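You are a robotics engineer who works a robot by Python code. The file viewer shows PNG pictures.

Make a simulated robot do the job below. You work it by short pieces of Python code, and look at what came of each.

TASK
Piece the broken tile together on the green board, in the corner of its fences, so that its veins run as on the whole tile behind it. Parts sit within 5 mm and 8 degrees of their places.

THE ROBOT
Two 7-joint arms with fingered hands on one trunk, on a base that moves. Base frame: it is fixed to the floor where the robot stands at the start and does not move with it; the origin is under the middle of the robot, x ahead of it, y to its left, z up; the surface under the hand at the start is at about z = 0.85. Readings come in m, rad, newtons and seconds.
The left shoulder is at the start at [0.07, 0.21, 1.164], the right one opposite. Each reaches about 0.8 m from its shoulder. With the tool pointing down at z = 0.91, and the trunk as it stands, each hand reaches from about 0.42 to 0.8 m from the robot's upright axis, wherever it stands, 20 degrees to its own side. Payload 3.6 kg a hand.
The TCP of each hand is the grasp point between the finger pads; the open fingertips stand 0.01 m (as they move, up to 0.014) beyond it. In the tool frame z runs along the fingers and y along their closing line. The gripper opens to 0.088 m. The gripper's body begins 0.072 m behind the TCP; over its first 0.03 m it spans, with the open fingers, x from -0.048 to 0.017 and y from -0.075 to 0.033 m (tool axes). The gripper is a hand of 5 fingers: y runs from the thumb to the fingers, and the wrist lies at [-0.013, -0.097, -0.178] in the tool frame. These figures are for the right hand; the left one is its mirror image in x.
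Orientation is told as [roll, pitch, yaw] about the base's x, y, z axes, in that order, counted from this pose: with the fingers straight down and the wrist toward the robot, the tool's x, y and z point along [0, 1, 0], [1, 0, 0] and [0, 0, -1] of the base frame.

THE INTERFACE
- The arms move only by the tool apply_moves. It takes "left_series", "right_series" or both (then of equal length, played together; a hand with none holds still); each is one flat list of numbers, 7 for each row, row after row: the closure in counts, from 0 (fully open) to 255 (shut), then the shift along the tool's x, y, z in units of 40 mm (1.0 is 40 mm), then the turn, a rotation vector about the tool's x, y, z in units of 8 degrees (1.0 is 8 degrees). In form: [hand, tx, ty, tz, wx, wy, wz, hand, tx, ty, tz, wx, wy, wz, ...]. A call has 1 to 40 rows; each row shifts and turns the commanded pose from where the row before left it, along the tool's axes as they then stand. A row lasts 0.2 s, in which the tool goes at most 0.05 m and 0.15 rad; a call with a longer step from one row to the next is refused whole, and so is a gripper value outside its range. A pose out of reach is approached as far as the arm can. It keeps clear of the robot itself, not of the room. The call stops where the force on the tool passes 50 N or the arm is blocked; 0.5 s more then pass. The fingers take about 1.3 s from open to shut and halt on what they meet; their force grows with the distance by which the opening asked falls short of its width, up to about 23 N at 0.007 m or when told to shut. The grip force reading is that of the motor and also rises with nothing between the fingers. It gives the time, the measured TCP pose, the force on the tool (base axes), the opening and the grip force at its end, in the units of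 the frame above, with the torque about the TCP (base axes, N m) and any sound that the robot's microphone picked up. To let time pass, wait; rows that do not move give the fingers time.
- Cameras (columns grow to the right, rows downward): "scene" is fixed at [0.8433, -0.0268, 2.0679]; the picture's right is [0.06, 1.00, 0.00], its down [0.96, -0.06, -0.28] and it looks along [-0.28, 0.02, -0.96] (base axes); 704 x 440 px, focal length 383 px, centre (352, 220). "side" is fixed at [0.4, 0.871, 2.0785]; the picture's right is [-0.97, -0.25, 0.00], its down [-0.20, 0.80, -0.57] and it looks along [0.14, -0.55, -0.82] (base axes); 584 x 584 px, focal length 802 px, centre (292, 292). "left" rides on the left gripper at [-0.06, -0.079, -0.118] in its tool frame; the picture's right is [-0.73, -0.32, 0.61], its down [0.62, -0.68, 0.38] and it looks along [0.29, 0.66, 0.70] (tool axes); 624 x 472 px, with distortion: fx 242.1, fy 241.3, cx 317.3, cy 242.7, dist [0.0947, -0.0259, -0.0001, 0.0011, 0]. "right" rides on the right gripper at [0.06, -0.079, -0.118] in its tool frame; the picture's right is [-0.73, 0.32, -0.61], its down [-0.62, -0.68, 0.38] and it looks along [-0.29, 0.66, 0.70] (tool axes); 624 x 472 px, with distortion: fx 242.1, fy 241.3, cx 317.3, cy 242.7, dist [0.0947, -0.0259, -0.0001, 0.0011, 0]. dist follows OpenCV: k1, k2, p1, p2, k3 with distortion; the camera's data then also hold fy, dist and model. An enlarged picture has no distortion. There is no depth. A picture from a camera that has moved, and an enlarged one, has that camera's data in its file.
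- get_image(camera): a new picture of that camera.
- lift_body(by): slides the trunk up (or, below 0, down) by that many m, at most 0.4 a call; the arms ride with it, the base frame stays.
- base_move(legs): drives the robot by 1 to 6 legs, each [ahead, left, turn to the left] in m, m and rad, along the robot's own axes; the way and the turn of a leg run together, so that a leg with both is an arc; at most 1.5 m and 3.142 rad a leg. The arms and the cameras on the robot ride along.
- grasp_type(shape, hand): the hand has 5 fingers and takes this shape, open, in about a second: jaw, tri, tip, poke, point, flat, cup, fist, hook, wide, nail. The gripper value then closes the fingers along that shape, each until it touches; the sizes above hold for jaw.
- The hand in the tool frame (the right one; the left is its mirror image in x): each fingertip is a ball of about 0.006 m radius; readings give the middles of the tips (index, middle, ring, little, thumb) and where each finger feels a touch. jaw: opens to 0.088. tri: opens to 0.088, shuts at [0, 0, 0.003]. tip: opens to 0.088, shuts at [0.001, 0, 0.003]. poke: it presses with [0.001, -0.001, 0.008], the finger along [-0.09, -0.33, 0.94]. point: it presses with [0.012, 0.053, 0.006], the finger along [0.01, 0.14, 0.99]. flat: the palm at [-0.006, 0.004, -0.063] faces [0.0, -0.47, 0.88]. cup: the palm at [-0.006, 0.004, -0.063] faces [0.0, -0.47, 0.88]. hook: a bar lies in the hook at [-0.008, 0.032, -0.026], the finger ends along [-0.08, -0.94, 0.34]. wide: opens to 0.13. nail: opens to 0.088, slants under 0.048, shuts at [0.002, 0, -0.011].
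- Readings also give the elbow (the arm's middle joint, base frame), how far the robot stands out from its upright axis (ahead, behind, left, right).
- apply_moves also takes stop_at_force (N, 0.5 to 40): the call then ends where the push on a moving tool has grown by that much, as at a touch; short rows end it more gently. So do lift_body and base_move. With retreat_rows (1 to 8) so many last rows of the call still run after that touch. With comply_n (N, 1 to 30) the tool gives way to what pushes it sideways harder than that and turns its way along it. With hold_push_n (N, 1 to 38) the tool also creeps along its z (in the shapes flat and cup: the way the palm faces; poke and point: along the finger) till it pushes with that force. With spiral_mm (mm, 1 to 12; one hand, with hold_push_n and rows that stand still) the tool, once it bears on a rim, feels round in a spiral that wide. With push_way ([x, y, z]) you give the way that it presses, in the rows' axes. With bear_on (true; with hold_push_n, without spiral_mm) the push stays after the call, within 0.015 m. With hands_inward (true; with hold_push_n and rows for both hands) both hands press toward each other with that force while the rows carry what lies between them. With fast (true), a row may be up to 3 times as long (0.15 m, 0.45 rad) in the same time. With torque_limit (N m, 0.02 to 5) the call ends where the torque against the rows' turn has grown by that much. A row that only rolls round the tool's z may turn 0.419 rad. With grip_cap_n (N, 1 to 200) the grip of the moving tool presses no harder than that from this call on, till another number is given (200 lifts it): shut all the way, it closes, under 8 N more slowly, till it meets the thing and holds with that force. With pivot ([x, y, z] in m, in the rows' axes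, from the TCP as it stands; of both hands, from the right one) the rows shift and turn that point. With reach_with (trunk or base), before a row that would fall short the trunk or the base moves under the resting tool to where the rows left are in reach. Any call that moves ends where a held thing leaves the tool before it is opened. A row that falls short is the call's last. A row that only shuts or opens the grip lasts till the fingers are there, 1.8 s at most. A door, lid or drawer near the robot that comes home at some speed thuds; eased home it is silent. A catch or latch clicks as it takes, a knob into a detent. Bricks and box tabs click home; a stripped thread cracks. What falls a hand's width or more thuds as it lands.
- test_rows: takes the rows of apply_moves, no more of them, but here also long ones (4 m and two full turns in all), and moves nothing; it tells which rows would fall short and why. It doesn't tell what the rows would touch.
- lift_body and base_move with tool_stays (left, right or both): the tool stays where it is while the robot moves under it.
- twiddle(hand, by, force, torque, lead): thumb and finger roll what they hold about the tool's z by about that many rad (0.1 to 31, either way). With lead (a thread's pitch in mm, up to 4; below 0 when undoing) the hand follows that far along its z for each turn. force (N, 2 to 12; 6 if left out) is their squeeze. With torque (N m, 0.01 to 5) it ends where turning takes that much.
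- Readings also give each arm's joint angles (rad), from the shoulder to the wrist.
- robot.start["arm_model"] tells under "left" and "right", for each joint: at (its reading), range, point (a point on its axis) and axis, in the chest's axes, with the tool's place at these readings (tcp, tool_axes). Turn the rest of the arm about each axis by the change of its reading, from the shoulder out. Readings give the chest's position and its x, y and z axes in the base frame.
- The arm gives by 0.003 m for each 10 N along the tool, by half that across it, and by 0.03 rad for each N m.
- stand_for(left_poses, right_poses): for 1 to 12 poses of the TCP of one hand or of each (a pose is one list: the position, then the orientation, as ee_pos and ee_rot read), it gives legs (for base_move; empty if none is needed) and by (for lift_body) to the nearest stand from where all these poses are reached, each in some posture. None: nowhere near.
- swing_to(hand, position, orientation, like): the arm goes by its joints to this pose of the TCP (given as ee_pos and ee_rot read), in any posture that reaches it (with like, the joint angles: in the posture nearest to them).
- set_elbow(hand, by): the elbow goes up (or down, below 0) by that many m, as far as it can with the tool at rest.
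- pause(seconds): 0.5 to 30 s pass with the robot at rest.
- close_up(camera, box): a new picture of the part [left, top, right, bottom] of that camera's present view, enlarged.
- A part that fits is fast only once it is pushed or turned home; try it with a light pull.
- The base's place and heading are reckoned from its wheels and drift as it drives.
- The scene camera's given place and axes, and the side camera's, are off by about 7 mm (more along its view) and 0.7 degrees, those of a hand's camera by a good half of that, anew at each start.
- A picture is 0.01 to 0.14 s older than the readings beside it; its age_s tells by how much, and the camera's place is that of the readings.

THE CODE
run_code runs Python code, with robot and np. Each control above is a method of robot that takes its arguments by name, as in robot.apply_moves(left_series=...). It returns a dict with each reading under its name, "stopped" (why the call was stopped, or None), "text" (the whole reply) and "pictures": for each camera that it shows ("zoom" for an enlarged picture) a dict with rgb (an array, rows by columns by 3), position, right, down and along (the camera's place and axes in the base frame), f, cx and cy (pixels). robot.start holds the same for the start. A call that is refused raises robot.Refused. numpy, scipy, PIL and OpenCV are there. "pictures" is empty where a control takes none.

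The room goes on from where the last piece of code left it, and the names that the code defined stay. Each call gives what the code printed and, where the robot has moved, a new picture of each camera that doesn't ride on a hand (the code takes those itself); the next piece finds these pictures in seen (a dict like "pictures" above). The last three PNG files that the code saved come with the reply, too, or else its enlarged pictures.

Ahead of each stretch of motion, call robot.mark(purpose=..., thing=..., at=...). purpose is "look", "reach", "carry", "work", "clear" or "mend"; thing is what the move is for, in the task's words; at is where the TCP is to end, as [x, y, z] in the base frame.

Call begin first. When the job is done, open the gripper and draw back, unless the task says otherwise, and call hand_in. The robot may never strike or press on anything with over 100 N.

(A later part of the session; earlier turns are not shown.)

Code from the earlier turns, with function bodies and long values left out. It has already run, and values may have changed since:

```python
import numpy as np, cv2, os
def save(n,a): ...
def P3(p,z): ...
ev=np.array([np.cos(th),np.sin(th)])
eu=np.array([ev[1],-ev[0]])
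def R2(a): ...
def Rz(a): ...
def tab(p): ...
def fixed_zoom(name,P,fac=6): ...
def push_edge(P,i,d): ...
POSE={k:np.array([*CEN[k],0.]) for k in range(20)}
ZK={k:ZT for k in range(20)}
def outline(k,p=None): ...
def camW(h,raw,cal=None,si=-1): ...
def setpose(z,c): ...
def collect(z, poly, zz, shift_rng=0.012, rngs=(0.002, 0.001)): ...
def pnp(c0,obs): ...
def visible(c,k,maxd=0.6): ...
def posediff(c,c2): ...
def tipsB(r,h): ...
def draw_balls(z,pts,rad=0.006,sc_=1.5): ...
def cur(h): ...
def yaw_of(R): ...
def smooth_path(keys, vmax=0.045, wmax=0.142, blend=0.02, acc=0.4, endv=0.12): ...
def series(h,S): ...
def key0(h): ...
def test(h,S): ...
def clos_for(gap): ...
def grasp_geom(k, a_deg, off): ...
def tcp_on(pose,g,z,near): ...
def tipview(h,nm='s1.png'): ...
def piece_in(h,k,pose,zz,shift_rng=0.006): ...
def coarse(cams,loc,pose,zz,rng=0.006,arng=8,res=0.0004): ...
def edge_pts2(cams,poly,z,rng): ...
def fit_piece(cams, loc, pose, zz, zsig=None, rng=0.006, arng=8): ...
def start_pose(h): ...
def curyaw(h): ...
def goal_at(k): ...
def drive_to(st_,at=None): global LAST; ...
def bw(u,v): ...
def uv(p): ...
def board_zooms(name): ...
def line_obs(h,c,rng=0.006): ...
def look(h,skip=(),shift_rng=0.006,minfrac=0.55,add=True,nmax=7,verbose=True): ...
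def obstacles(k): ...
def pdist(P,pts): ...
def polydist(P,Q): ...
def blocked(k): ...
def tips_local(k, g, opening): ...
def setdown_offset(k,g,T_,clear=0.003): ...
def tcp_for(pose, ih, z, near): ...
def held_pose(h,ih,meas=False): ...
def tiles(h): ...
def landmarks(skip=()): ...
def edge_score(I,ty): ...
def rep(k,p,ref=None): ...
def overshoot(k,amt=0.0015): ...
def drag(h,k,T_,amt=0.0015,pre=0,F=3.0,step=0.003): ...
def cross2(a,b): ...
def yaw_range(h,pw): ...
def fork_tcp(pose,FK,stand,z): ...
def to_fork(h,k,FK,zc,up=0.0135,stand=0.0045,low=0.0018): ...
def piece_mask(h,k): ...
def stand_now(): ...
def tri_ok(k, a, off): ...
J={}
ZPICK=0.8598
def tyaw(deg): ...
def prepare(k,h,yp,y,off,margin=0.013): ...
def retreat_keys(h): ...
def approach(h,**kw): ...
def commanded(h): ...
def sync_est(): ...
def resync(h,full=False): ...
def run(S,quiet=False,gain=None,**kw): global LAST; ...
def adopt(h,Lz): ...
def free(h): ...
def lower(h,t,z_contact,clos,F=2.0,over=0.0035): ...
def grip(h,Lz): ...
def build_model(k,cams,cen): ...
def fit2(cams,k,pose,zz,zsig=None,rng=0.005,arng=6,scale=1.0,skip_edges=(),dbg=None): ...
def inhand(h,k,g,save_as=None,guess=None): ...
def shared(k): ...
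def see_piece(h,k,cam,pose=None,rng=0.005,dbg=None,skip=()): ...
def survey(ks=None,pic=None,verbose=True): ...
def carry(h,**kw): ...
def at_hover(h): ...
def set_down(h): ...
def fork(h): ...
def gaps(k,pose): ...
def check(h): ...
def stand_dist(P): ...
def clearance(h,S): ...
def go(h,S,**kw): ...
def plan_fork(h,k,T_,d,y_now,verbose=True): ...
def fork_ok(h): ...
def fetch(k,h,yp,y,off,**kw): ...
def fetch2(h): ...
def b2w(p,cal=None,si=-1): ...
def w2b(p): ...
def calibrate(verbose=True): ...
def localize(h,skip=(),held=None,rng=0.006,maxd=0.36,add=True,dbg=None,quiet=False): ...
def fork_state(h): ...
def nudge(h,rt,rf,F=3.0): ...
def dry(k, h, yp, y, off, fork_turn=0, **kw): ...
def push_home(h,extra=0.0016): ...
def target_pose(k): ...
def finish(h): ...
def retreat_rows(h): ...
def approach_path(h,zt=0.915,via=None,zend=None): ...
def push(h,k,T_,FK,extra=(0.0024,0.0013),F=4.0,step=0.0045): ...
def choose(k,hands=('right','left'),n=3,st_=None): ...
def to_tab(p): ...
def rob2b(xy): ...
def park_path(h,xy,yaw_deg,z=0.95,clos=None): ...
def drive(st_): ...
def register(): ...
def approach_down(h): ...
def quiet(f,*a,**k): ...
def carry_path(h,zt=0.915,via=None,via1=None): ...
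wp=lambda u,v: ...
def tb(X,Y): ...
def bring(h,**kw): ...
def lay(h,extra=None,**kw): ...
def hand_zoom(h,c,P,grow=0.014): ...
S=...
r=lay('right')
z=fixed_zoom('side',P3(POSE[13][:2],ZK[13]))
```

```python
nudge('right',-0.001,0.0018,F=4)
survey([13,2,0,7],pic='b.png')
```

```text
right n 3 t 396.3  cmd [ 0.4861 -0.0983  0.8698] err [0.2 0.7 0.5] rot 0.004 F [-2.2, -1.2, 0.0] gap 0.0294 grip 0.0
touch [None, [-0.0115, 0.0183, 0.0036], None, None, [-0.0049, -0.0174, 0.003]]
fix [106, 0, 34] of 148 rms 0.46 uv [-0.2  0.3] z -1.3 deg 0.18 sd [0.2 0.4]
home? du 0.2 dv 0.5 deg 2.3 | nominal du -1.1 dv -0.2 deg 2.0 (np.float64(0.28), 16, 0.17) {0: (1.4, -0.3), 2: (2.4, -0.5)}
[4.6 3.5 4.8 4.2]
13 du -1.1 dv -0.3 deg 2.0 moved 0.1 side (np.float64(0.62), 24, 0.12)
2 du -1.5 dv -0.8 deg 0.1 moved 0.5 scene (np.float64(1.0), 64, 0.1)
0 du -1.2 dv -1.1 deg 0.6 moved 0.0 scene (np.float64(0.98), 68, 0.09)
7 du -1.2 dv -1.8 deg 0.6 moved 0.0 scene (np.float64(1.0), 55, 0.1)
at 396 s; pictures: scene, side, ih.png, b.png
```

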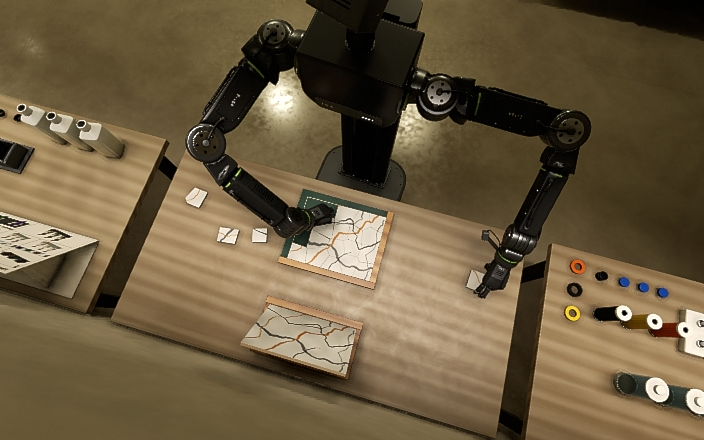

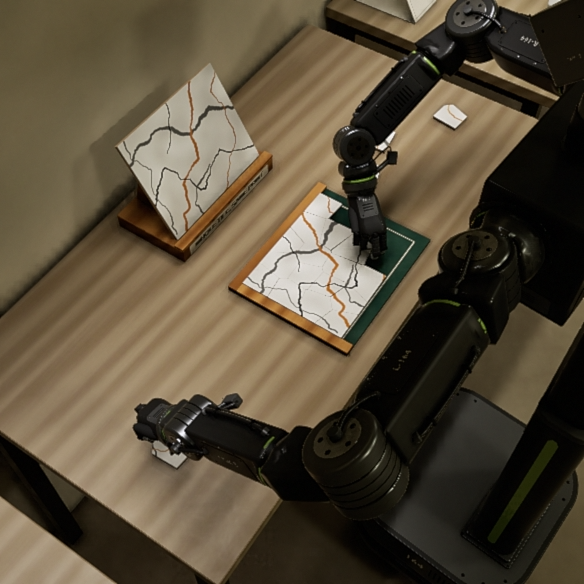

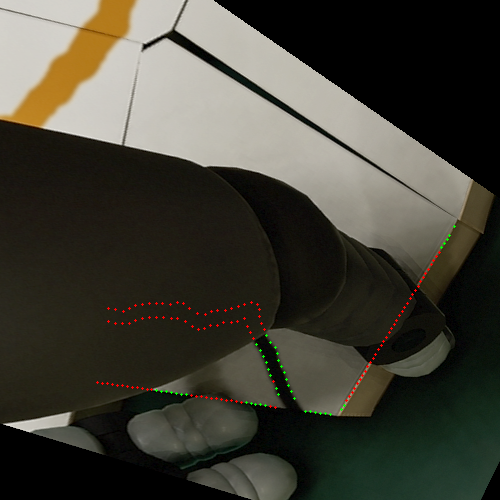

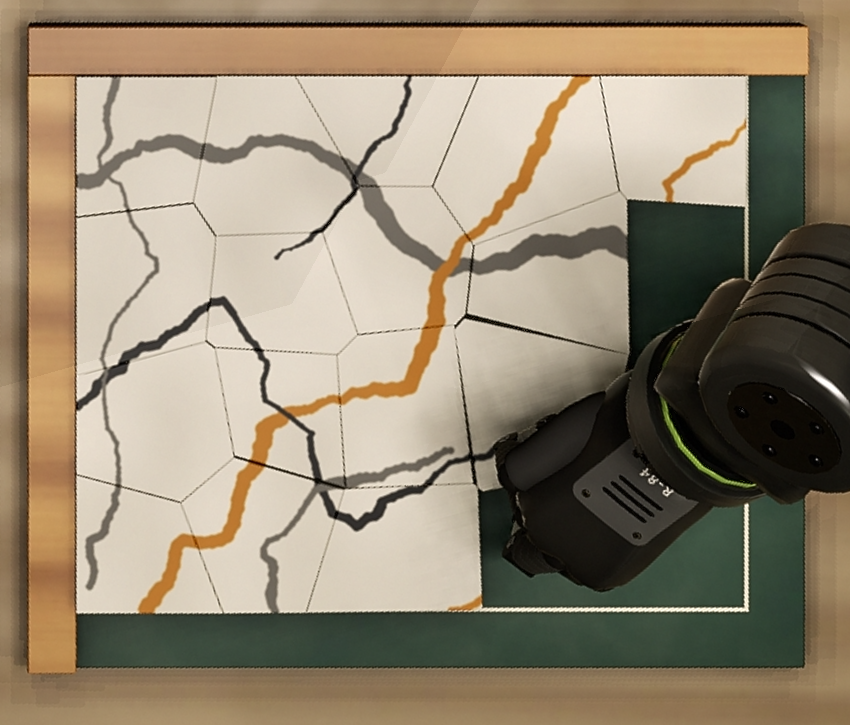

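```python
finish('right')
print(dry(15,'right',97,0,0,fork_turn=-50)); print(dry(15,'right',97,0,0,fork_turn=120))
prepare(15,'right',97,0,0); S=approach_path('right'); print(len(S),test('right',S)[:200],clearance('right',S))
print(np.round([[*tab(s[:2]),s[2],np.degrees(s[3])] for s in S],3))
```

```text
(8, 'every row is in reach')
(9, 'every row is in reach')
shard 15 width 60.6 clearance at pick 28 mm
13 every row is in reach 0.1609210170718469
[[ 4.89000e-01  6.70000e-02  8.70000e-01  1.21505e+02]
 [ 4.88000e-01  6.60000e-02  8.75000e-01  1.21505e+02]
 [ 4.87000e-01  6.50000e-02  8.84000e-01  1.21505e+02]
 [ 4.89000e-01  6.20000e-02  8.98000e-01  1.20961e+02]
 [ 5.04000e-01  3.40000e-02  9.08000e-01  1.17053e+02]
 [ 5.24000e-01 -5.00000e-03  9.14000e-01  1.10609e+02]
 [ 5.45000e-01 -4.40000e-02  9.15000e-01  1.03195e+02]
 [ 5.66000e-01 -8.40000e-02  9.15000e-01  9.56290e+01]
 [ 5.86000e-01 -1.23000e-01  9.15000e-01  8.80780e+01]
 [ 6.06000e-01 -1.60000e-01  9.11000e-01  8.17940e+01]
 [ 6.19000e-01 -1.86000e-01  9.00000e-01  7.89240e+01]
 [ 6.27000e-01 -2.00000e-01  8.86000e-01  7.78510e+01]
 [ 6.27000e-01 -2.00000e-01  8.76000e-01  7.78190e+01]]
at 396 s; pictures: scene, side
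```

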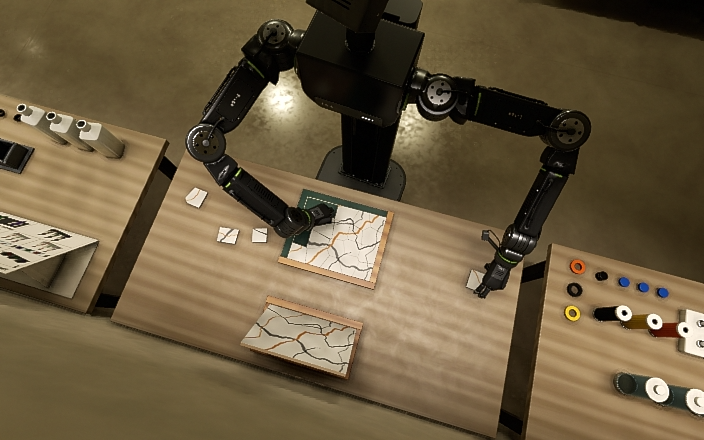

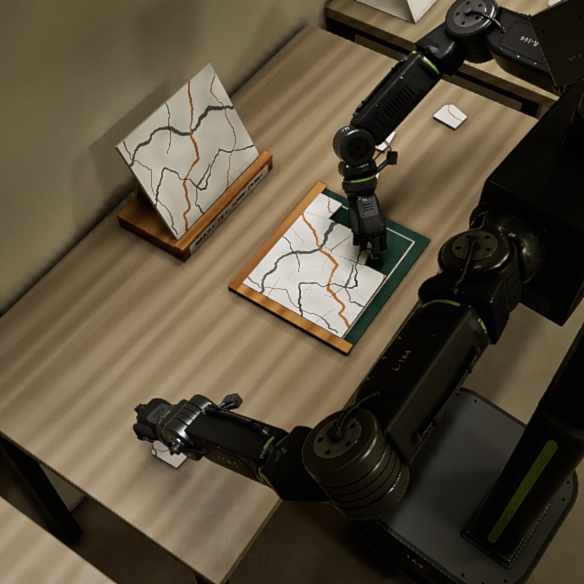

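```python
r=fetch(15,'right',97,0,0)
print(r)
if r is not None:
    for d in (0,):
        S=carry_path('right',via=d*ev); print(d,len(S),test('right',S)[:150],clearance('right',S))
```

```text
shard 15 width 60.6 clearance at pick 28 mm
right n 13 t 399.4  cmd [ 0.5248 -0.3972  0.8758] err [ 0.4 -0.2  1.3] rot 0.002 F [-0.9, -0.6, 0.4] gap 0.074 grip 0.1
[1.365, 0.78, -1.941, 1.084, 2.423, -1.108, -1.841]
7 du -1.2 dv -1.8 deg 0.6 moved 0.0 scene (np.float64(0.99), 55, 0.1)
8 du -1.7 dv 0.1 deg -0.1 moved 0.0 side (np.float64(1.0), 67, 0.12)
2 du -1.4 dv -0.8 deg 0.3 moved 0.0 scene (np.float64(1.0), 54, 0.08)
13 du -1.0 dv -0.5 deg 2.0 moved 0.3 scene (np.float64(1.0), 58, 0.08)
fix [73, 0, 165] of 252 rms 0.47 uv [-1.4 -2.1] z -1.2 deg -0.0 sd [0.5 0.2]
shard to pick ('du -0.1 dv -0.1 deg -0.0', (np.float64(0.73), 83, 0.15))
right n 10 t 402.0 stopped in row 10 (right hand): the force on the tool changed by as mu cmd [ 0.5233 -0.3978  0.859 ] err [ 1.3 -0.8  0.8] rot 0.002 F [0.6, -0.1, 0.6] gap 0.0741 grip 0.1
right n 1 t 403.4  cmd [ 0.5233 -0.3978  0.859 ] err [ 0.2 -0.4  1.6] rot 0.003 F [0.4, -0.4, 1.3] gap 0.0564 grip 7.3
[[0.0079, 0.0297, 0.0038], [-0.0074, 0.0303, 0.004], None, None, [0.0004, -0.0317, 0.0012]]
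in hand: off mm [-0.9  0.8] deg 0.2 top z 0.9 (np.float64(0.53), 57, 0.14)
(array([-7.41927939e-04,  8.10703154e-04, -1.35167663e+00]), np.float64(0.0009376977456765219), np.float64(0.53), 57)
target du -1.8 dv -0.3 deg 0.1 offset uv [ 3.6 19.7]
0 16 every row is in reach 0.13978230356795693
at 403 s; pictures: scene, side, b.png, ih.png
```

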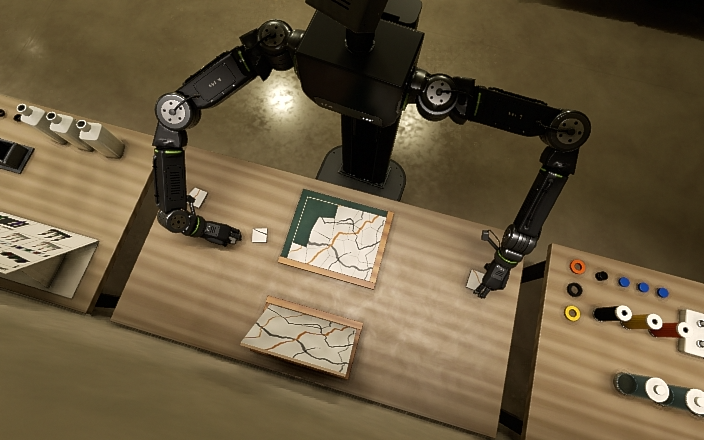

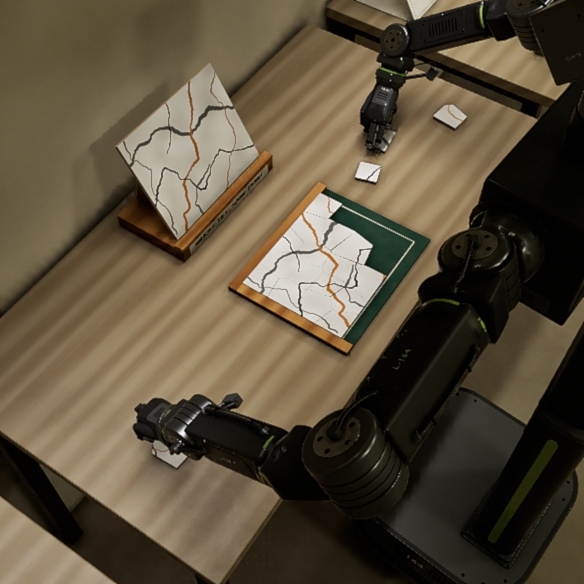

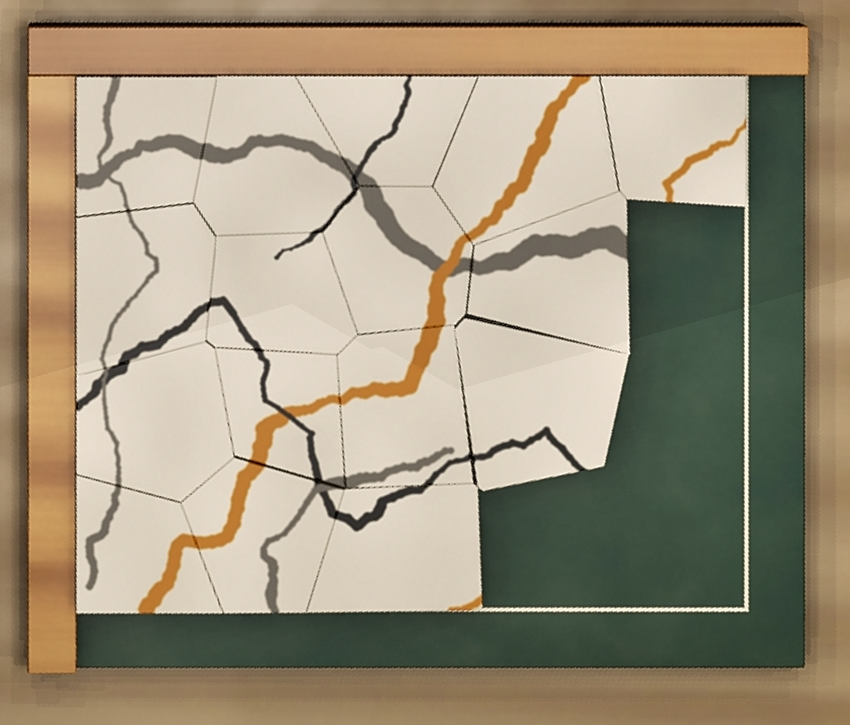

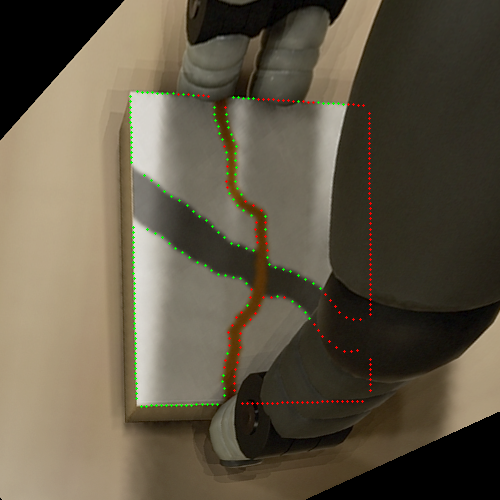

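```python
j=J['right']; j['off']=0.0065*eu-0.0197*ev; j['SD']=j['T']+[*j['off'],0]
r=lay('right')
```

```text
right n 16 t 407.3  cmd [ 0.5226 -0.1562  0.8836] err [-0.7 -1.8  0.9] rot 0.005 F [1.1, -0.2, -1.0] gap 0.0553 grip 8.4
[1.267, 0.541, -1.957, 2.108, 0.38, -1.353, 1.785]
in hand: off mm [-0.9  1.3] deg -0.8 top z -0.5 (np.float64(0.64), 68, 0.15)
slip since pick [-0.   0.5] -1.0
fix [24, 0, 209] of 241 rms 0.28 uv [1.4 0.8] z -1.6 deg 0.32 sd [0.1 0.2]
right n 9 t 409.5 stopped in row 9 (right hand): the force on the tool changed by as muc cmd [ 0.5224 -0.1554  0.8679] err [-0.8  0.3 -0. ] rot 0.005 F [0.6, 0.1, -0.2] gap 0.0562 grip 7.6
in hand: off mm [-1.2  1.2] deg 0.1 top z 0.0 (np.float64(0.67), 75, 0.11)
fix [22, 0, 191] of 224 rms 0.26 uv [-0.9 -0.5] z -1.4 deg 0.32 sd [0.1 0.2]
set down du -0.7 dv 1.0 deg 1.0
fork thumb on right fingers on 18 turn 149 gap 35.1 weights 0.25 0.96 tq -0.6 clr 16.3 margin 30 cost 4.6
right n 31 t 418.0  cmd [ 0.4917 -0.1678  0.8694] err [-0.3 -0.3  0.7] rot 0.004 F [-0.5, -1.2, -0.5] gap 0.0357 grip 0.1
touch None
fix [59, 0, 62] of 124 rms 0.36 uv [-2.1 -0.9] z -1.8 deg 0.32 sd [0.2 0.2]
height over touch 1.1 shard ('du 0.2 dv 0.4 deg 0.5', (np.float64(0.44), 56, 0.14))
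right n 9 t 420.2  cmd [ 0.5191 -0.1656  0.8694] err [ 0.7 -0.7  0.3] rot 0.005 F [0.0, -0.3, -0.5] gap 0.0357 grip 0.0
touch [None, [-0.0099, 0.0193, 0.0041], None, None, [-0.0044, -0.0216, 0.0029]]
fix [102, 0, 100] of 210 rms 0.28 uv [-0.3  0.2] z -1.7 deg 0.27 sd [0.1 0.3]
home? du -0.2 dv 0.6 deg 0.4 | nominal du -2.0 dv 0.2 deg 0.5 (np.float64(0.39), 36, 0.15) {2: (0.2, -0.1), 8: (1.2, 0.6)}
pads [3.5 4.4 3.2 5. ]
at 420 s; pictures: scene, side, lz.png, ih.png
```

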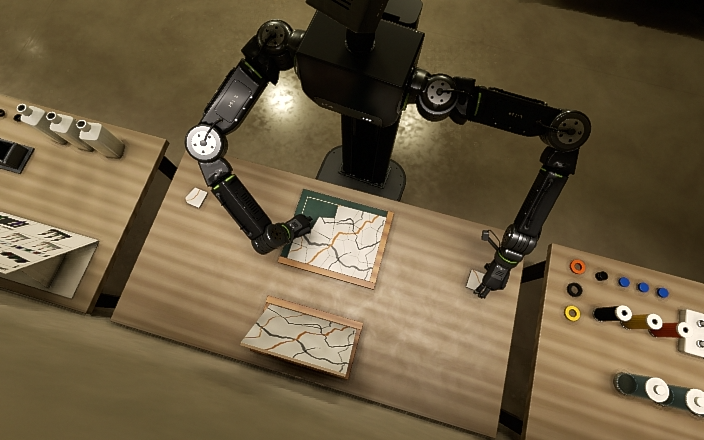

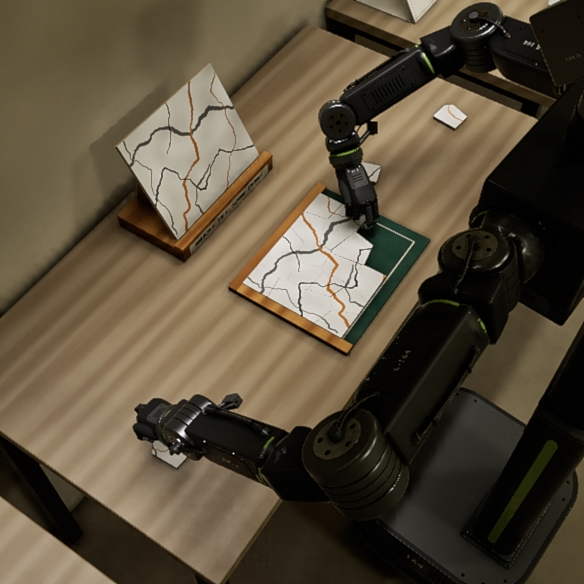

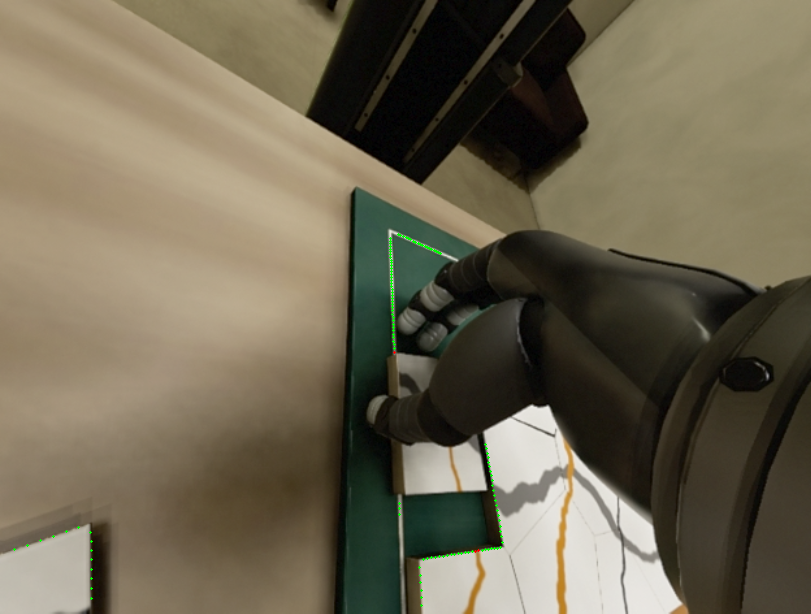

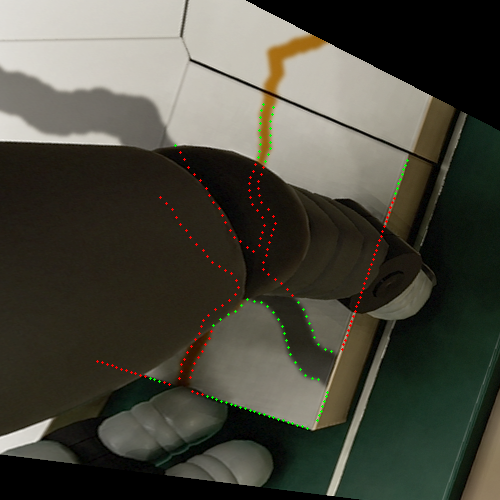

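```python
finish('right')
print(dry(18,'right',-8,180,0,fork_turn=-35))
prepare(18,'right',-8,180,0); S=approach_path('right'); print(len(S),test('right',S)[:200],clearance('right',S))
r=fetch(18,'right',-8,180,0)
print(r)
if r is not None:
    for d in (0,0.03):
        S=carry_path('right',via=d*ev); print(d,len(S),test('right',S)[:150],clearance('right',S))
```

```text
(10, 'every row is in reach')
shard 18 width 57.9 clearance at pick 208 mm
26 every row is in reach 0.13070840235075548
shard 18 width 57.9 clearance at pick 208 mm
right n 26 t 425.8  cmd [ 0.3881 -0.5072  0.8758] err [ 3.2 -1.4  0. ] rot 0.005 F [0.2, 1.0, 0.3] gap 0.0719 grip 0.0
[1.449, 1.461, -2.115, 1.855, 0.616, -0.463, 1.091]
8 du -1.7 dv -0.0 deg -0.0 moved 0.1 side (np.float64(1.0), 59, 0.09)
2 du -1.6 dv -0.8 deg 0.3 moved 0.2 scene (np.float64(1.0), 10, 0.06)
13 du -1.0 dv -0.5 deg 1.9 moved 0.1 scene (np.float64(1.0), 58, 0.08)
15 du -2.2 dv -0.2 deg 0.1 moved 0.5 scene (np.float64(0.85), 71, 0.1)
fix [0, 0, 59] of 59 rms 0.18 uv [ 1.  -2.7] z -1.8 deg 0.16 sd [0.3 0.5]
shard to pick ('du 0.0 dv 0.0 deg -0.1', (np.float64(0.77), 84, 0.1))
right n 10 t 428.3 stopped in row 10 (right hand): the force on the tool changed by as mu cmd [ 0.3869 -0.5062  0.8598] err [0.1 0.8 1.1] rot 0.005 F [-0.2, 0.9, 1.4] gap 0.0718 grip 0.2
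right n 1 t 430.8  cmd [ 0.3869 -0.5062  0.8598] err [ 1.3 -0.6  0.9] rot 0.005 F [-0.6, -1.9, 1.2] gap 0.0547 grip 7.7
[[0.0069, 0.0291, 0.0041], [-0.0083, 0.0303, 0.0039], None, None, [0.0001, -0.0286, 0.0031]]
in hand: off mm [-0.1 -0. ] deg -0.3 top z 0.6 (np.float64(0.62), 60, 0.11)
(array([ 4.03102851e-04, -9.26973621e-06, -5.81670107e+00]), np.float64(0.0005711118836954598), np.float64(0.62), 60)
target du -1.4 dv -0.6 deg 0.7 offset uv [ 0.5 19. ]
0 27 every row is in reach 0.1772185893229674
0.03 27 every row is in reach 0.17616352914387545
at 431 s; pictures: scene, side, b.png, ih.png
```

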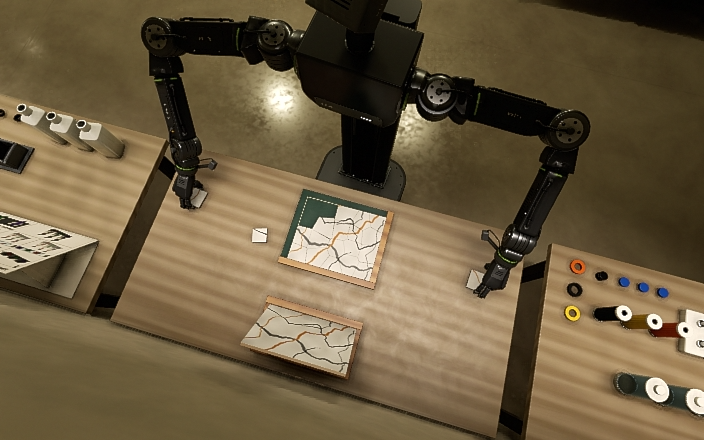

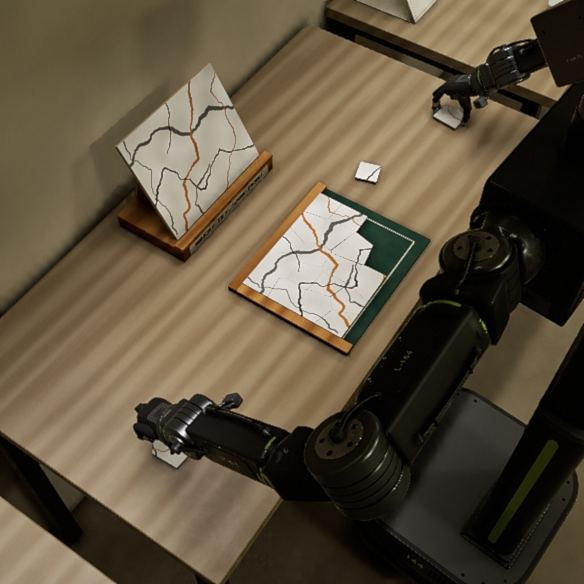

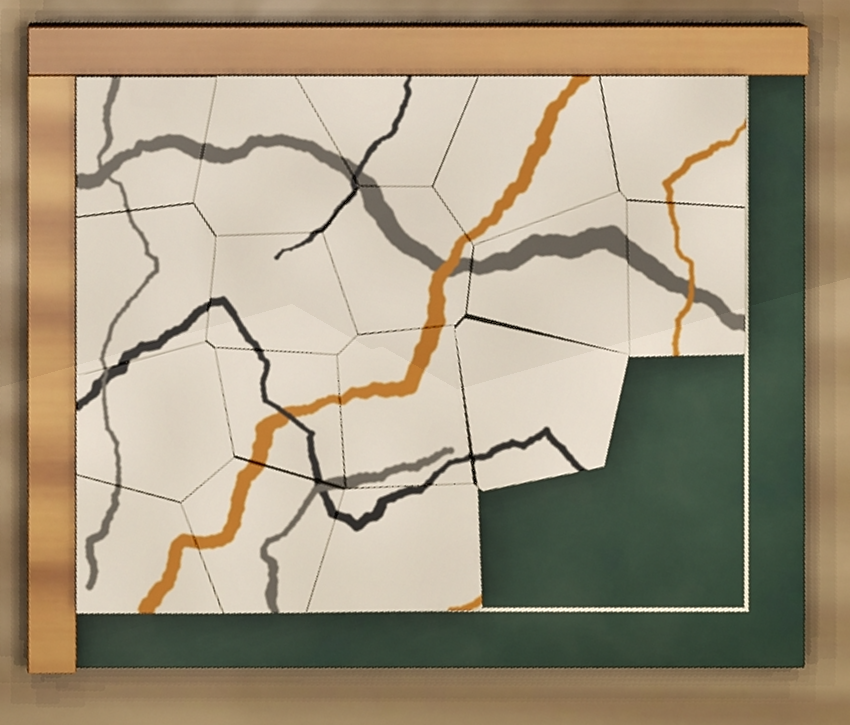

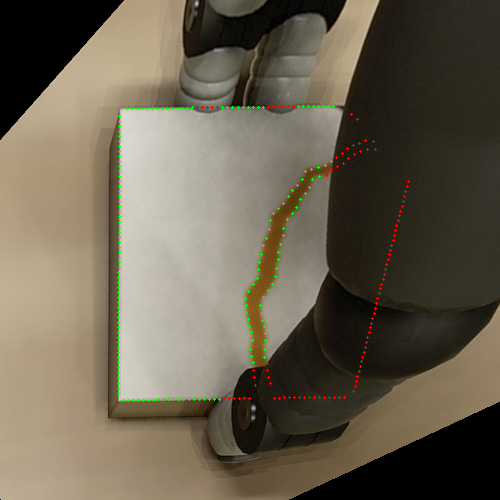

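```python
j=J['right']; j['off']=0.003*eu-0.019*ev; j['SD']=j['T']+[*j['off'],0]
r=lay('right')
```

```text
right n 27 t 436.6  cmd [ 0.4677 -0.1304  0.8836] err [-0.2  1.1 -2.6] rot 0.003 F [0.2, 0.2, -1.3] gap 0.0539 grip 8.0
[1.518, 0.229, -2.131, 1.569, 2.15, -1.288, -2.15]
in hand: off mm [0.  0.3] deg -0.5 top z 0.3 (np.float64(0.44), 39, 0.09)
slip since pick [0.1 0.3] -0.2
fix [48, 0, 79] of 133 rms 0.36 uv [-3.8  0.9] z -3.7 deg 0.15 sd [0.2 0.2]
right n 10 t 438.9 stopped in row 9 (right hand): the force on the tool changed by as muc cmd [ 0.4663 -0.1337  0.8689] err [-0.1  0.6 -2. ] rot 0.003 F [-0.7, -0.4, -0.7] gap 0.0537 grip 7.4
in hand: off mm [0.4 0.4] deg -1.9 top z -0.0 (np.float64(0.44), 39, 0.08)
fix [9, 0, 63] of 81 rms 0.26 uv [ 1.3 -0.2] z -2.8 deg -0.06 sd [0.4 0.3]
set down du 1.6 dv 1.4 deg -1.5
fork thumb on right fingers on 14 turn -34 gap 34.4 weights 0.19 0.98 tq -0.4 clr 23.2 margin 73 cost 1.4
right n 14 t 442.9  cmd [ 0.4348 -0.1481  0.8704] err [0.7 0.3 0.3] rot 0.004 F [-0.2, -0.2, 0.1] gap 0.0355 grip 0.1
touch None
fix [12, 0, 45] of 59 rms 0.29 uv [-0.1 -2. ] z -2.4 deg 0.09 sd [0.7 0.3]
height over touch 1.9 shard ('du 0.0 dv -0.4 deg 0.1', (np.float64(0.43), 49, 0.08))
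right n 9 t 445.4  cmd [ 0.4617 -0.1459  0.8704] err [-1.2  1.1 -1.3] rot 0.003 F [-0.4, -0.7, -0.3] gap 0.0358 grip 0.1
touch [None, [-0.0103, 0.0182, 0.003], None, None, [-0.0041, -0.0211, 0.0039]]
fix [31, 0, 36] of 75 rms 0.19 uv [-0.5  0.9] z -2.6 deg 0.2 sd [0.4 0.2]
gain [2.  2.  2.4]
home? du -0.5 dv 1.5 deg 1.6 | nominal du -1.9 dv 0.9 deg 2.3 (np.float64(0.43), 31, 0.13) {13: (0.3, 0.0), 15: (2.6, 0.8)}
pads [3.6 4.1 3.  5.6]
at 445 s; pictures: scene, side, lz.png, ih.png
```

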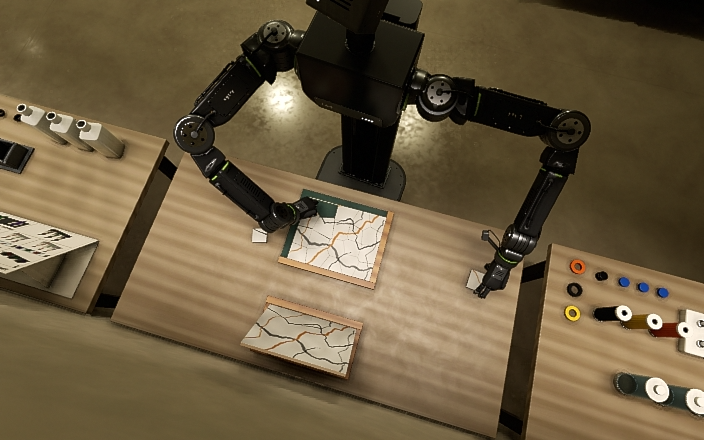

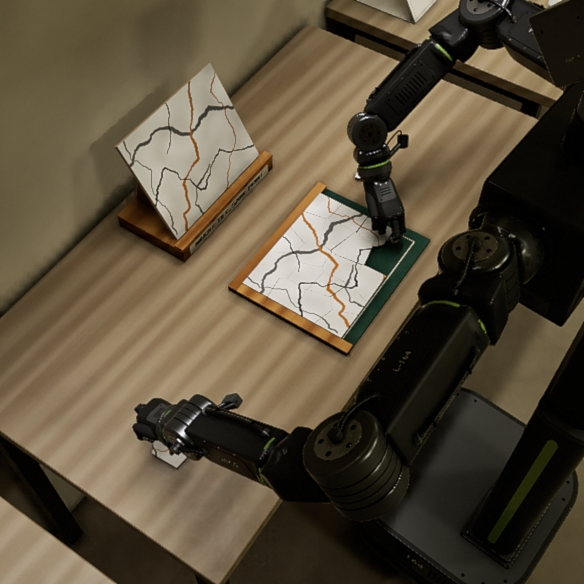

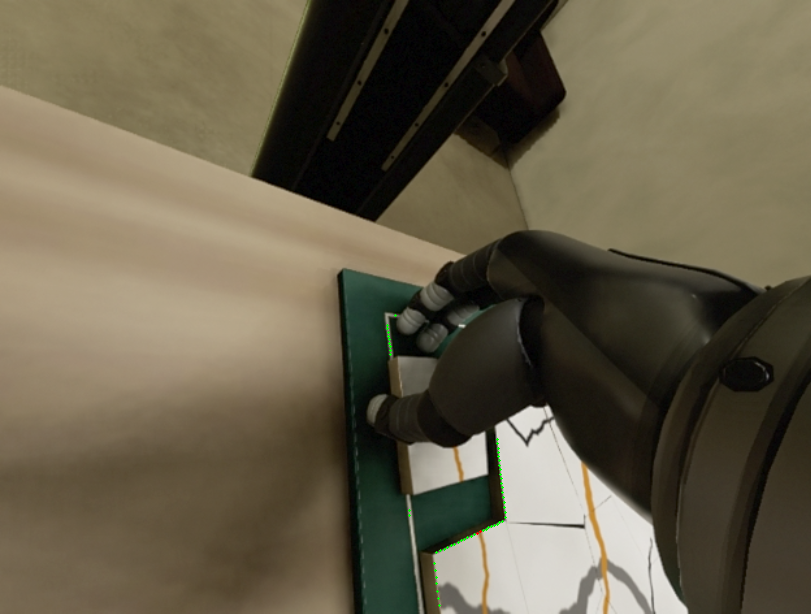

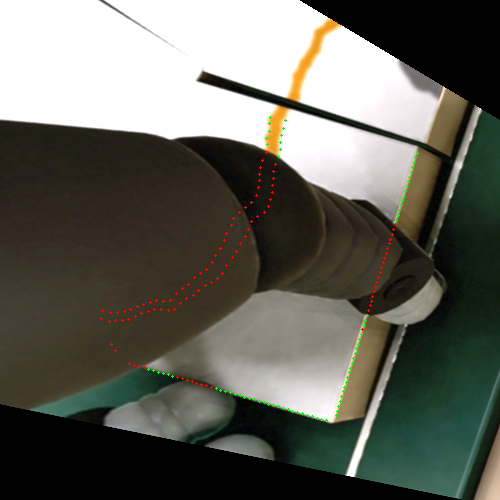

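```python
nudge('right',-0.0008,0.0025,F=4)
```

```text
right n 3 t 446.5  cmd [ 0.4639 -0.1475  0.8704] err [-0.4  2.   0.1] rot 0.002 F [-1.8, -0.1, 0.2] gap 0.0355 grip 0.1
touch [None, [-0.0105, 0.0203, 0.0029], None, None, [-0.0046, -0.0206, 0.0028]]
fix [31, 0, 29] of 74 rms 0.31 uv [-0.5  2.3] z -2.5 deg 0.23 sd [0.4 0.3]
gain [2.  2.  2.3]
home? du -0.3 dv 0.5 deg 1.7 | nominal du -1.8 dv -0.2 deg 2.4 (np.float64(0.41), 30, 0.12) {13: (0.3, -0.1), 15: (1.6, -0.3)}
[4.1 4.  3.7 4.5]
at 446 s; pictures: scene, side, ih.png
```

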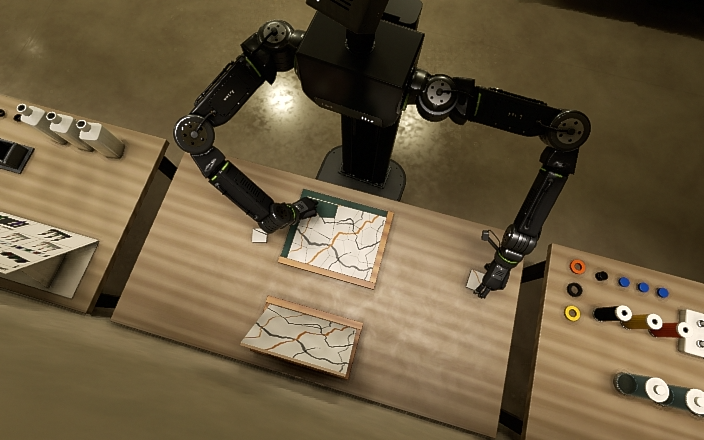

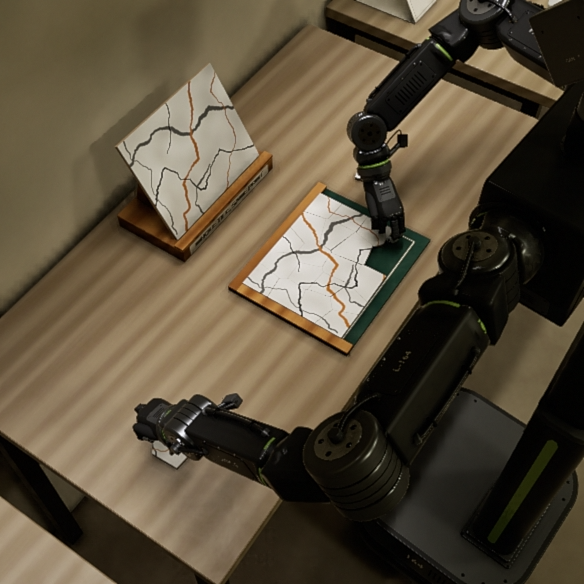

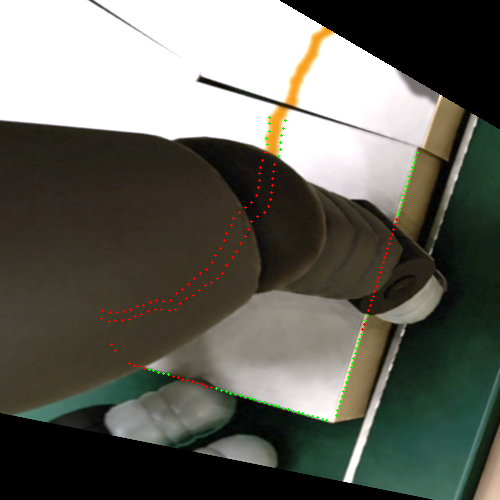

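```python
finish('right')
prepare(14,'right',16,180,0)
S=approach_path('right',zend=0.905); print(len(S),test('right',S)[:200],clearance('right',S))
r=approach('right',zend=0.905)
def descend(h):
    j=J[h]; t=tcp_on(POSE[j['k']],j['gp'],ZPICK+0.016,j['ypick']); free(h); k0=np.array(key0(h)); b=np.array([*t,j['open']])
    S=np.array([k0+(b-k0)*s for s in (0.4,0.8,1.0)])
    robot.mark(purpose='reach',thing='shard %d of the broken tile'%j['k'],at=[float(b[0]),float(b[1]),ZPICK])
    r=go(h,S)
    if not r or r['stopped']: return None
    return fetch2(h)
print(key0('left'), J['left'].keys())
survey([18,15,13,2,7],pic='b.png')
```

```text
shard 14 width 44.7 clearance at pick 65 mm
22 every row is in reach 0.1314319534357917
right n 22 t 451.4  cmd [ 0.5311 -0.2951  0.905 ] err [-0.5  0.2  0.6] rot 0.003 F [0.3, 0.6, 0.4] gap 0.0567 grip 0.0
[1.309, 0.979, -1.833, 2.018, 0.611, -0.805, 1.089]
[np.float64(0.7200084793380643), np.float64(0.3897707266194918), np.float64(0.905), np.float64(-0.4471382412282099), np.float64(43.88613517505702)] dict_keys(['k', 'g', 'gp', 'ypick', 'yplace', 'open'])
18 du -2.1 dv -0.3 deg 2.1 moved 0.4 scene (np.float64(0.87), 59, 0.14)
15 du -2.1 dv -0.2 deg 0.0 moved 0.1 side (np.float64(1.0), 45, 0.03)
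13 du -0.9 dv -0.5 deg 1.9 moved 0.0 scene (np.float64(1.0), 25, 0.08)
2 du -1.6 dv -0.8 deg 0.3 moved 0.0 scene (np.float64(1.0), 10, 0.06)
7 du -1.2 dv -1.7 deg 0.6 moved 0.0 scene (np.float64(1.0), 55, 0.1)
at 451 s; pictures: scene, side, b.png
```

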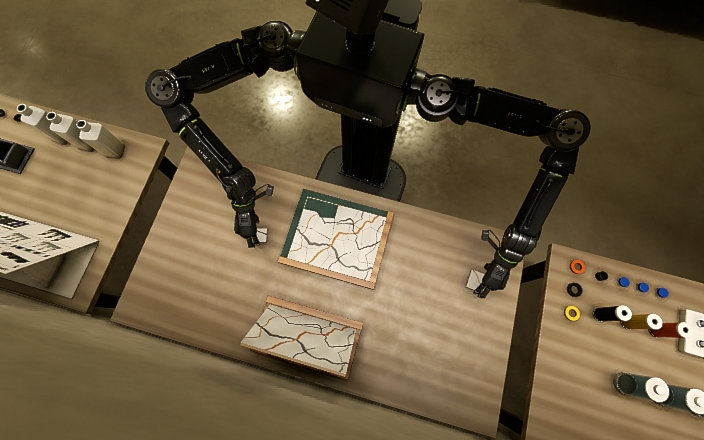

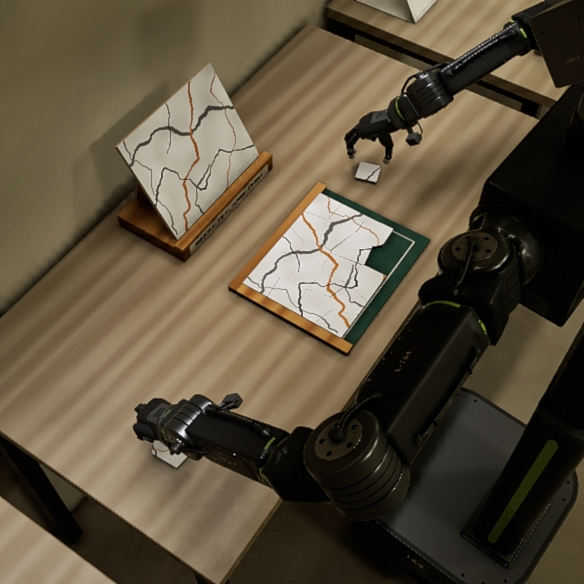

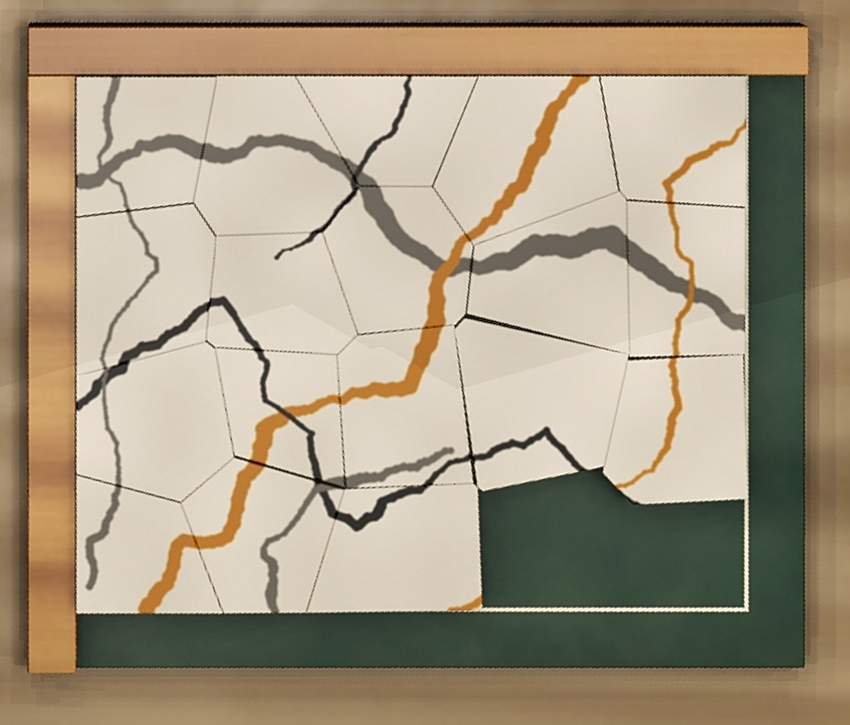

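```python
r=descend('left'); print(r)
if r is not None:
    for d in (0,0.03):
        S=carry_path('left',via=d*ev); print(d,len(S),test('left',S)[:150],clearance('left',S))
```

```text
left n 3 t 452.5  cmd [0.7201 0.3897 0.8758] err [ 2.3 -2.9 -0.4] rot 0.003 F [0.9, 0.0, -0.2] gap 0.0732 grip 0.1
2 du -1.6 dv -0.8 deg 0.3 moved 0.0 scene (np.float64(1.0), 10, 0.06)
13 du -0.9 dv -0.5 deg 1.9 moved 0.0 scene (np.float64(1.0), 25, 0.08)
15 du -2.1 dv -0.2 deg 0.0 moved 0.0 side (np.float64(1.0), 45, 0.03)
18 du -2.1 dv -0.3 deg 2.1 moved 0.0 scene (np.float64(0.87), 59, 0.14)
fix [0, 0, 55] of 61 rms 0.32 uv [ 0.1 -1.7] z -0.8 deg -0.13 sd [0.2 0.6]
shard to pick ('du 0.0 dv -0.0 deg 0.1', (np.float64(0.62), 68, 0.12))
left n 9 t 454.7 stopped in row 9 (left hand): the force on the tool changed by as much cmd [0.7195 0.3889 0.86  ] err [0.2 0.4 0.2] rot 0.004 F [-0.1, 0.4, 1.8] gap 0.0733 grip 0.0
left n 1 t 456.6  cmd [0.7195 0.3889 0.86  ] err [0.4 0.5 0.4] rot 0.004 F [-0.1, 1.1, 0.4] gap 0.0565 grip 8.5
[[-0.0085, 0.0291, 0.0026], [0.0086, 0.0297, 0.0047], None, None, [0.0003, -0.0315, 0.0029]]
in hand: off mm [-0.2  0.1] deg 0.2 top z -1.8 (np.float64(0.51), 51, 0.1)
(array([-2.48611267e-05,  8.81552496e-05,  4.53736466e-01]), np.float64(-0.001803734427121827), np.float64(0.51), 51)
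target du -1.6 dv -0.8 deg 0.9 offset uv [ 6.3 34.4]
0 16 every row is in reach 0.22650344556196642
0.03 16 every row is in reach 0.19872249604898973
at 457 s; pictures: scene, side, b.png, ih.png
```

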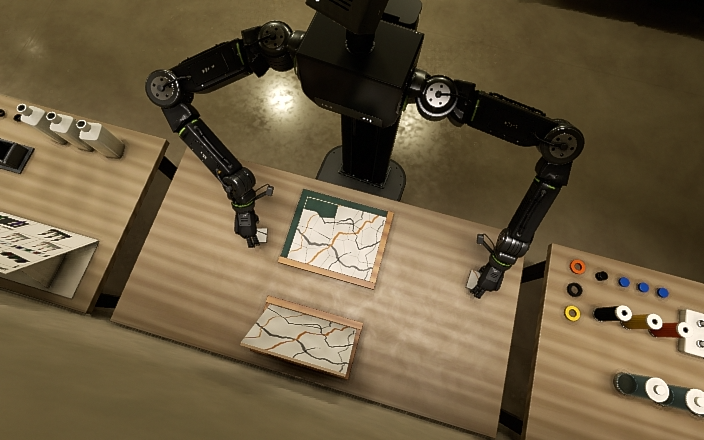

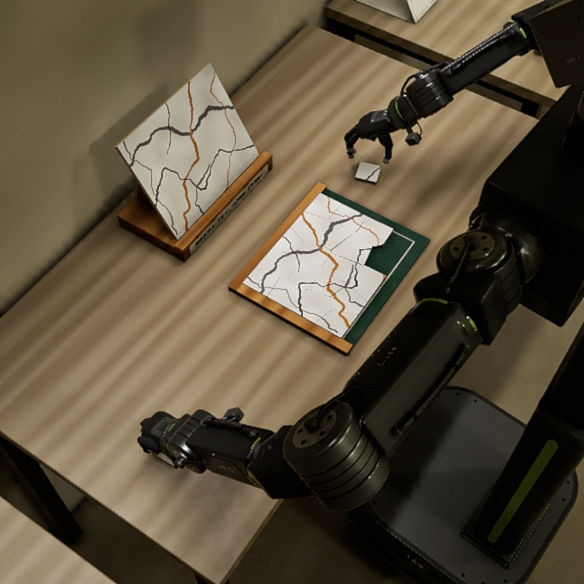

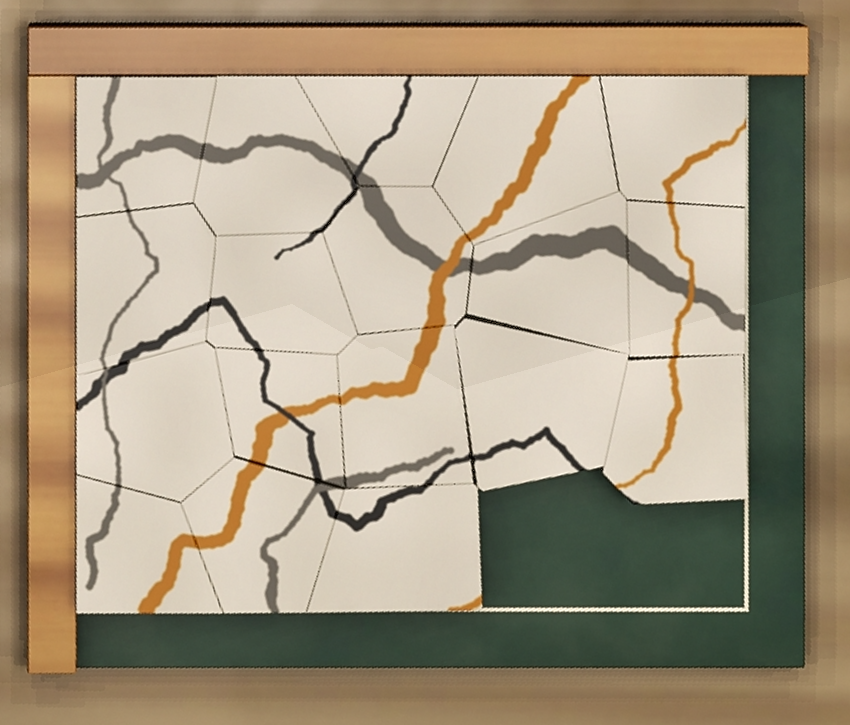

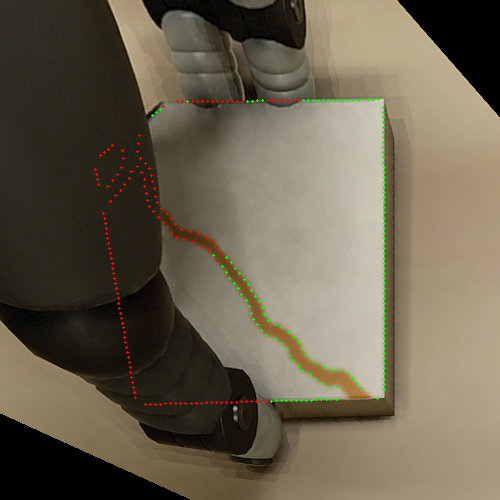

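```python
j=J['left']; k=4
def densify(P,step=0.001):
    return np.vstack([np.linspace(a,b,max(2,int(np.linalg.norm(b-a)/step)),endpoint=False) for a,b in zip(P,np.roll(P,-1,0))])
for du,dv in [(18.5,22),(18.5,25),(18.5,27),(19,29)]:
    off=du*1e-3*eu-dv*1e-3*ev; out=[]
    for s in (1,0.8,0.6,0.4,0.2,0.1):
        P=densify(outline(k,j['T']+[*(off*s),0])); out.append(min(pdist(outline(n),P).min() for n in (18,13,7))*1000)
    tips=tips_local(k,j['g'],0.0035)@R2(j['T'][2]).T+j['T'][:2]+off
    print(du,dv,np.round(out,1),'tips clr',round(min(pdist(outline(n),tips).min() for n in (18,13,7))*1000-7.5,1),'centre v',uv(j['T'][:2]+off).round(3))
```

```text
18.5 22 [ 8.   3.4 -0.1 -0.   0.   0.1] tips clr 0.8 centre v [0.211 0.211]
18.5 25 [11.   5.8  1.   0.7  0.4  0.3] tips clr 0.8 centre v [0.211 0.214]
18.5 27 [13.   7.4  2.   1.2  0.7  0.4] tips clr 1.1 centre v [0.211 0.216]
19 29 [15.   9.   3.1  1.6  0.9  0.5] tips clr 2.3 centre v [0.211 0.218]
at 457 s; pictures: none, as the robot has not moved
```

```python
j=J['left']; j['off']=0.020*eu-0.023*ev; j['SD']=j['T']+[*j['off'],0]
S=carry_path('left'); print(len(S),test('left',S)[:150],clearance('left',S))
ok=bring('left'); print(ok, ok and fork_ok('left'))
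```

```text
16 every row is in reach 0.22068234493027317
left n 16 t 461.0  cmd [ 0.4299 -0.0816  0.8836] err [-2.6  1.  -2.6] rot 0.006 F [-1.2, -0.5, -0.6] gap 0.057 grip 8.0
[1.117, 0.62, -1.827, 2.187, 0.778, -0.764, 0.288]
in hand: off mm [-0.  -0.4] deg 0.6 top z -1.9 (np.float64(0.16), 15, 0.06)
slip since pick [ 0.2 -0.4] 0.5
fix [0, 0, 51] of 94 rms 0.25 uv [-2.2  5. ] z -3.2 deg -0.22 sd [0.4 0.7]
left n 10 t 462.9 stopped in row 7 (left hand): the force on the tool changed by as much cmd [ 0.431  -0.0842  0.8679] err [ 0.6 -1.4  0.9] rot 0.006 F [0.4, -0.2, -0.3] gap 0.0556 grip 7.9
gain [1.5 1.5 1.7]
in hand: off mm [0.  0.2] deg -0.2 top z -1.7 (np.float64(0.37), 45, 0.11)
fix [0, 0, 35] of 87 rms 0.4 uv [ 1.1 -4.1] z 0.1 deg -0.09 sd [0.4 0.8]
set down du 1.2 dv -1.2 deg -0.4
fork thumb on near fingers on 14 turn 34 gap 35.9 weights 0.73 0.68 tq -0.2 clr 9.2 margin 23 cost 1.1
left n 14 t 466.9  cmd [ 0.4007 -0.1     0.8694] err [-0.3  0.5 -0.3] rot 0.009 F [0.4, 0.4, 0.6] gap 0.0357 grip 0.0
touch None
fix [3, 0, 52] of 68 rms 0.42 uv [0.2 1. ] z -0.3 deg -0.31 sd [0.5 1. ]
height over touch 1.2 shard ('du -0.9 dv -0.1 deg 0.2', (np.float64(0.45), 47, 0.07))
True True
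at 467 s; pictures: scene, side, lz.png, ih.png
```

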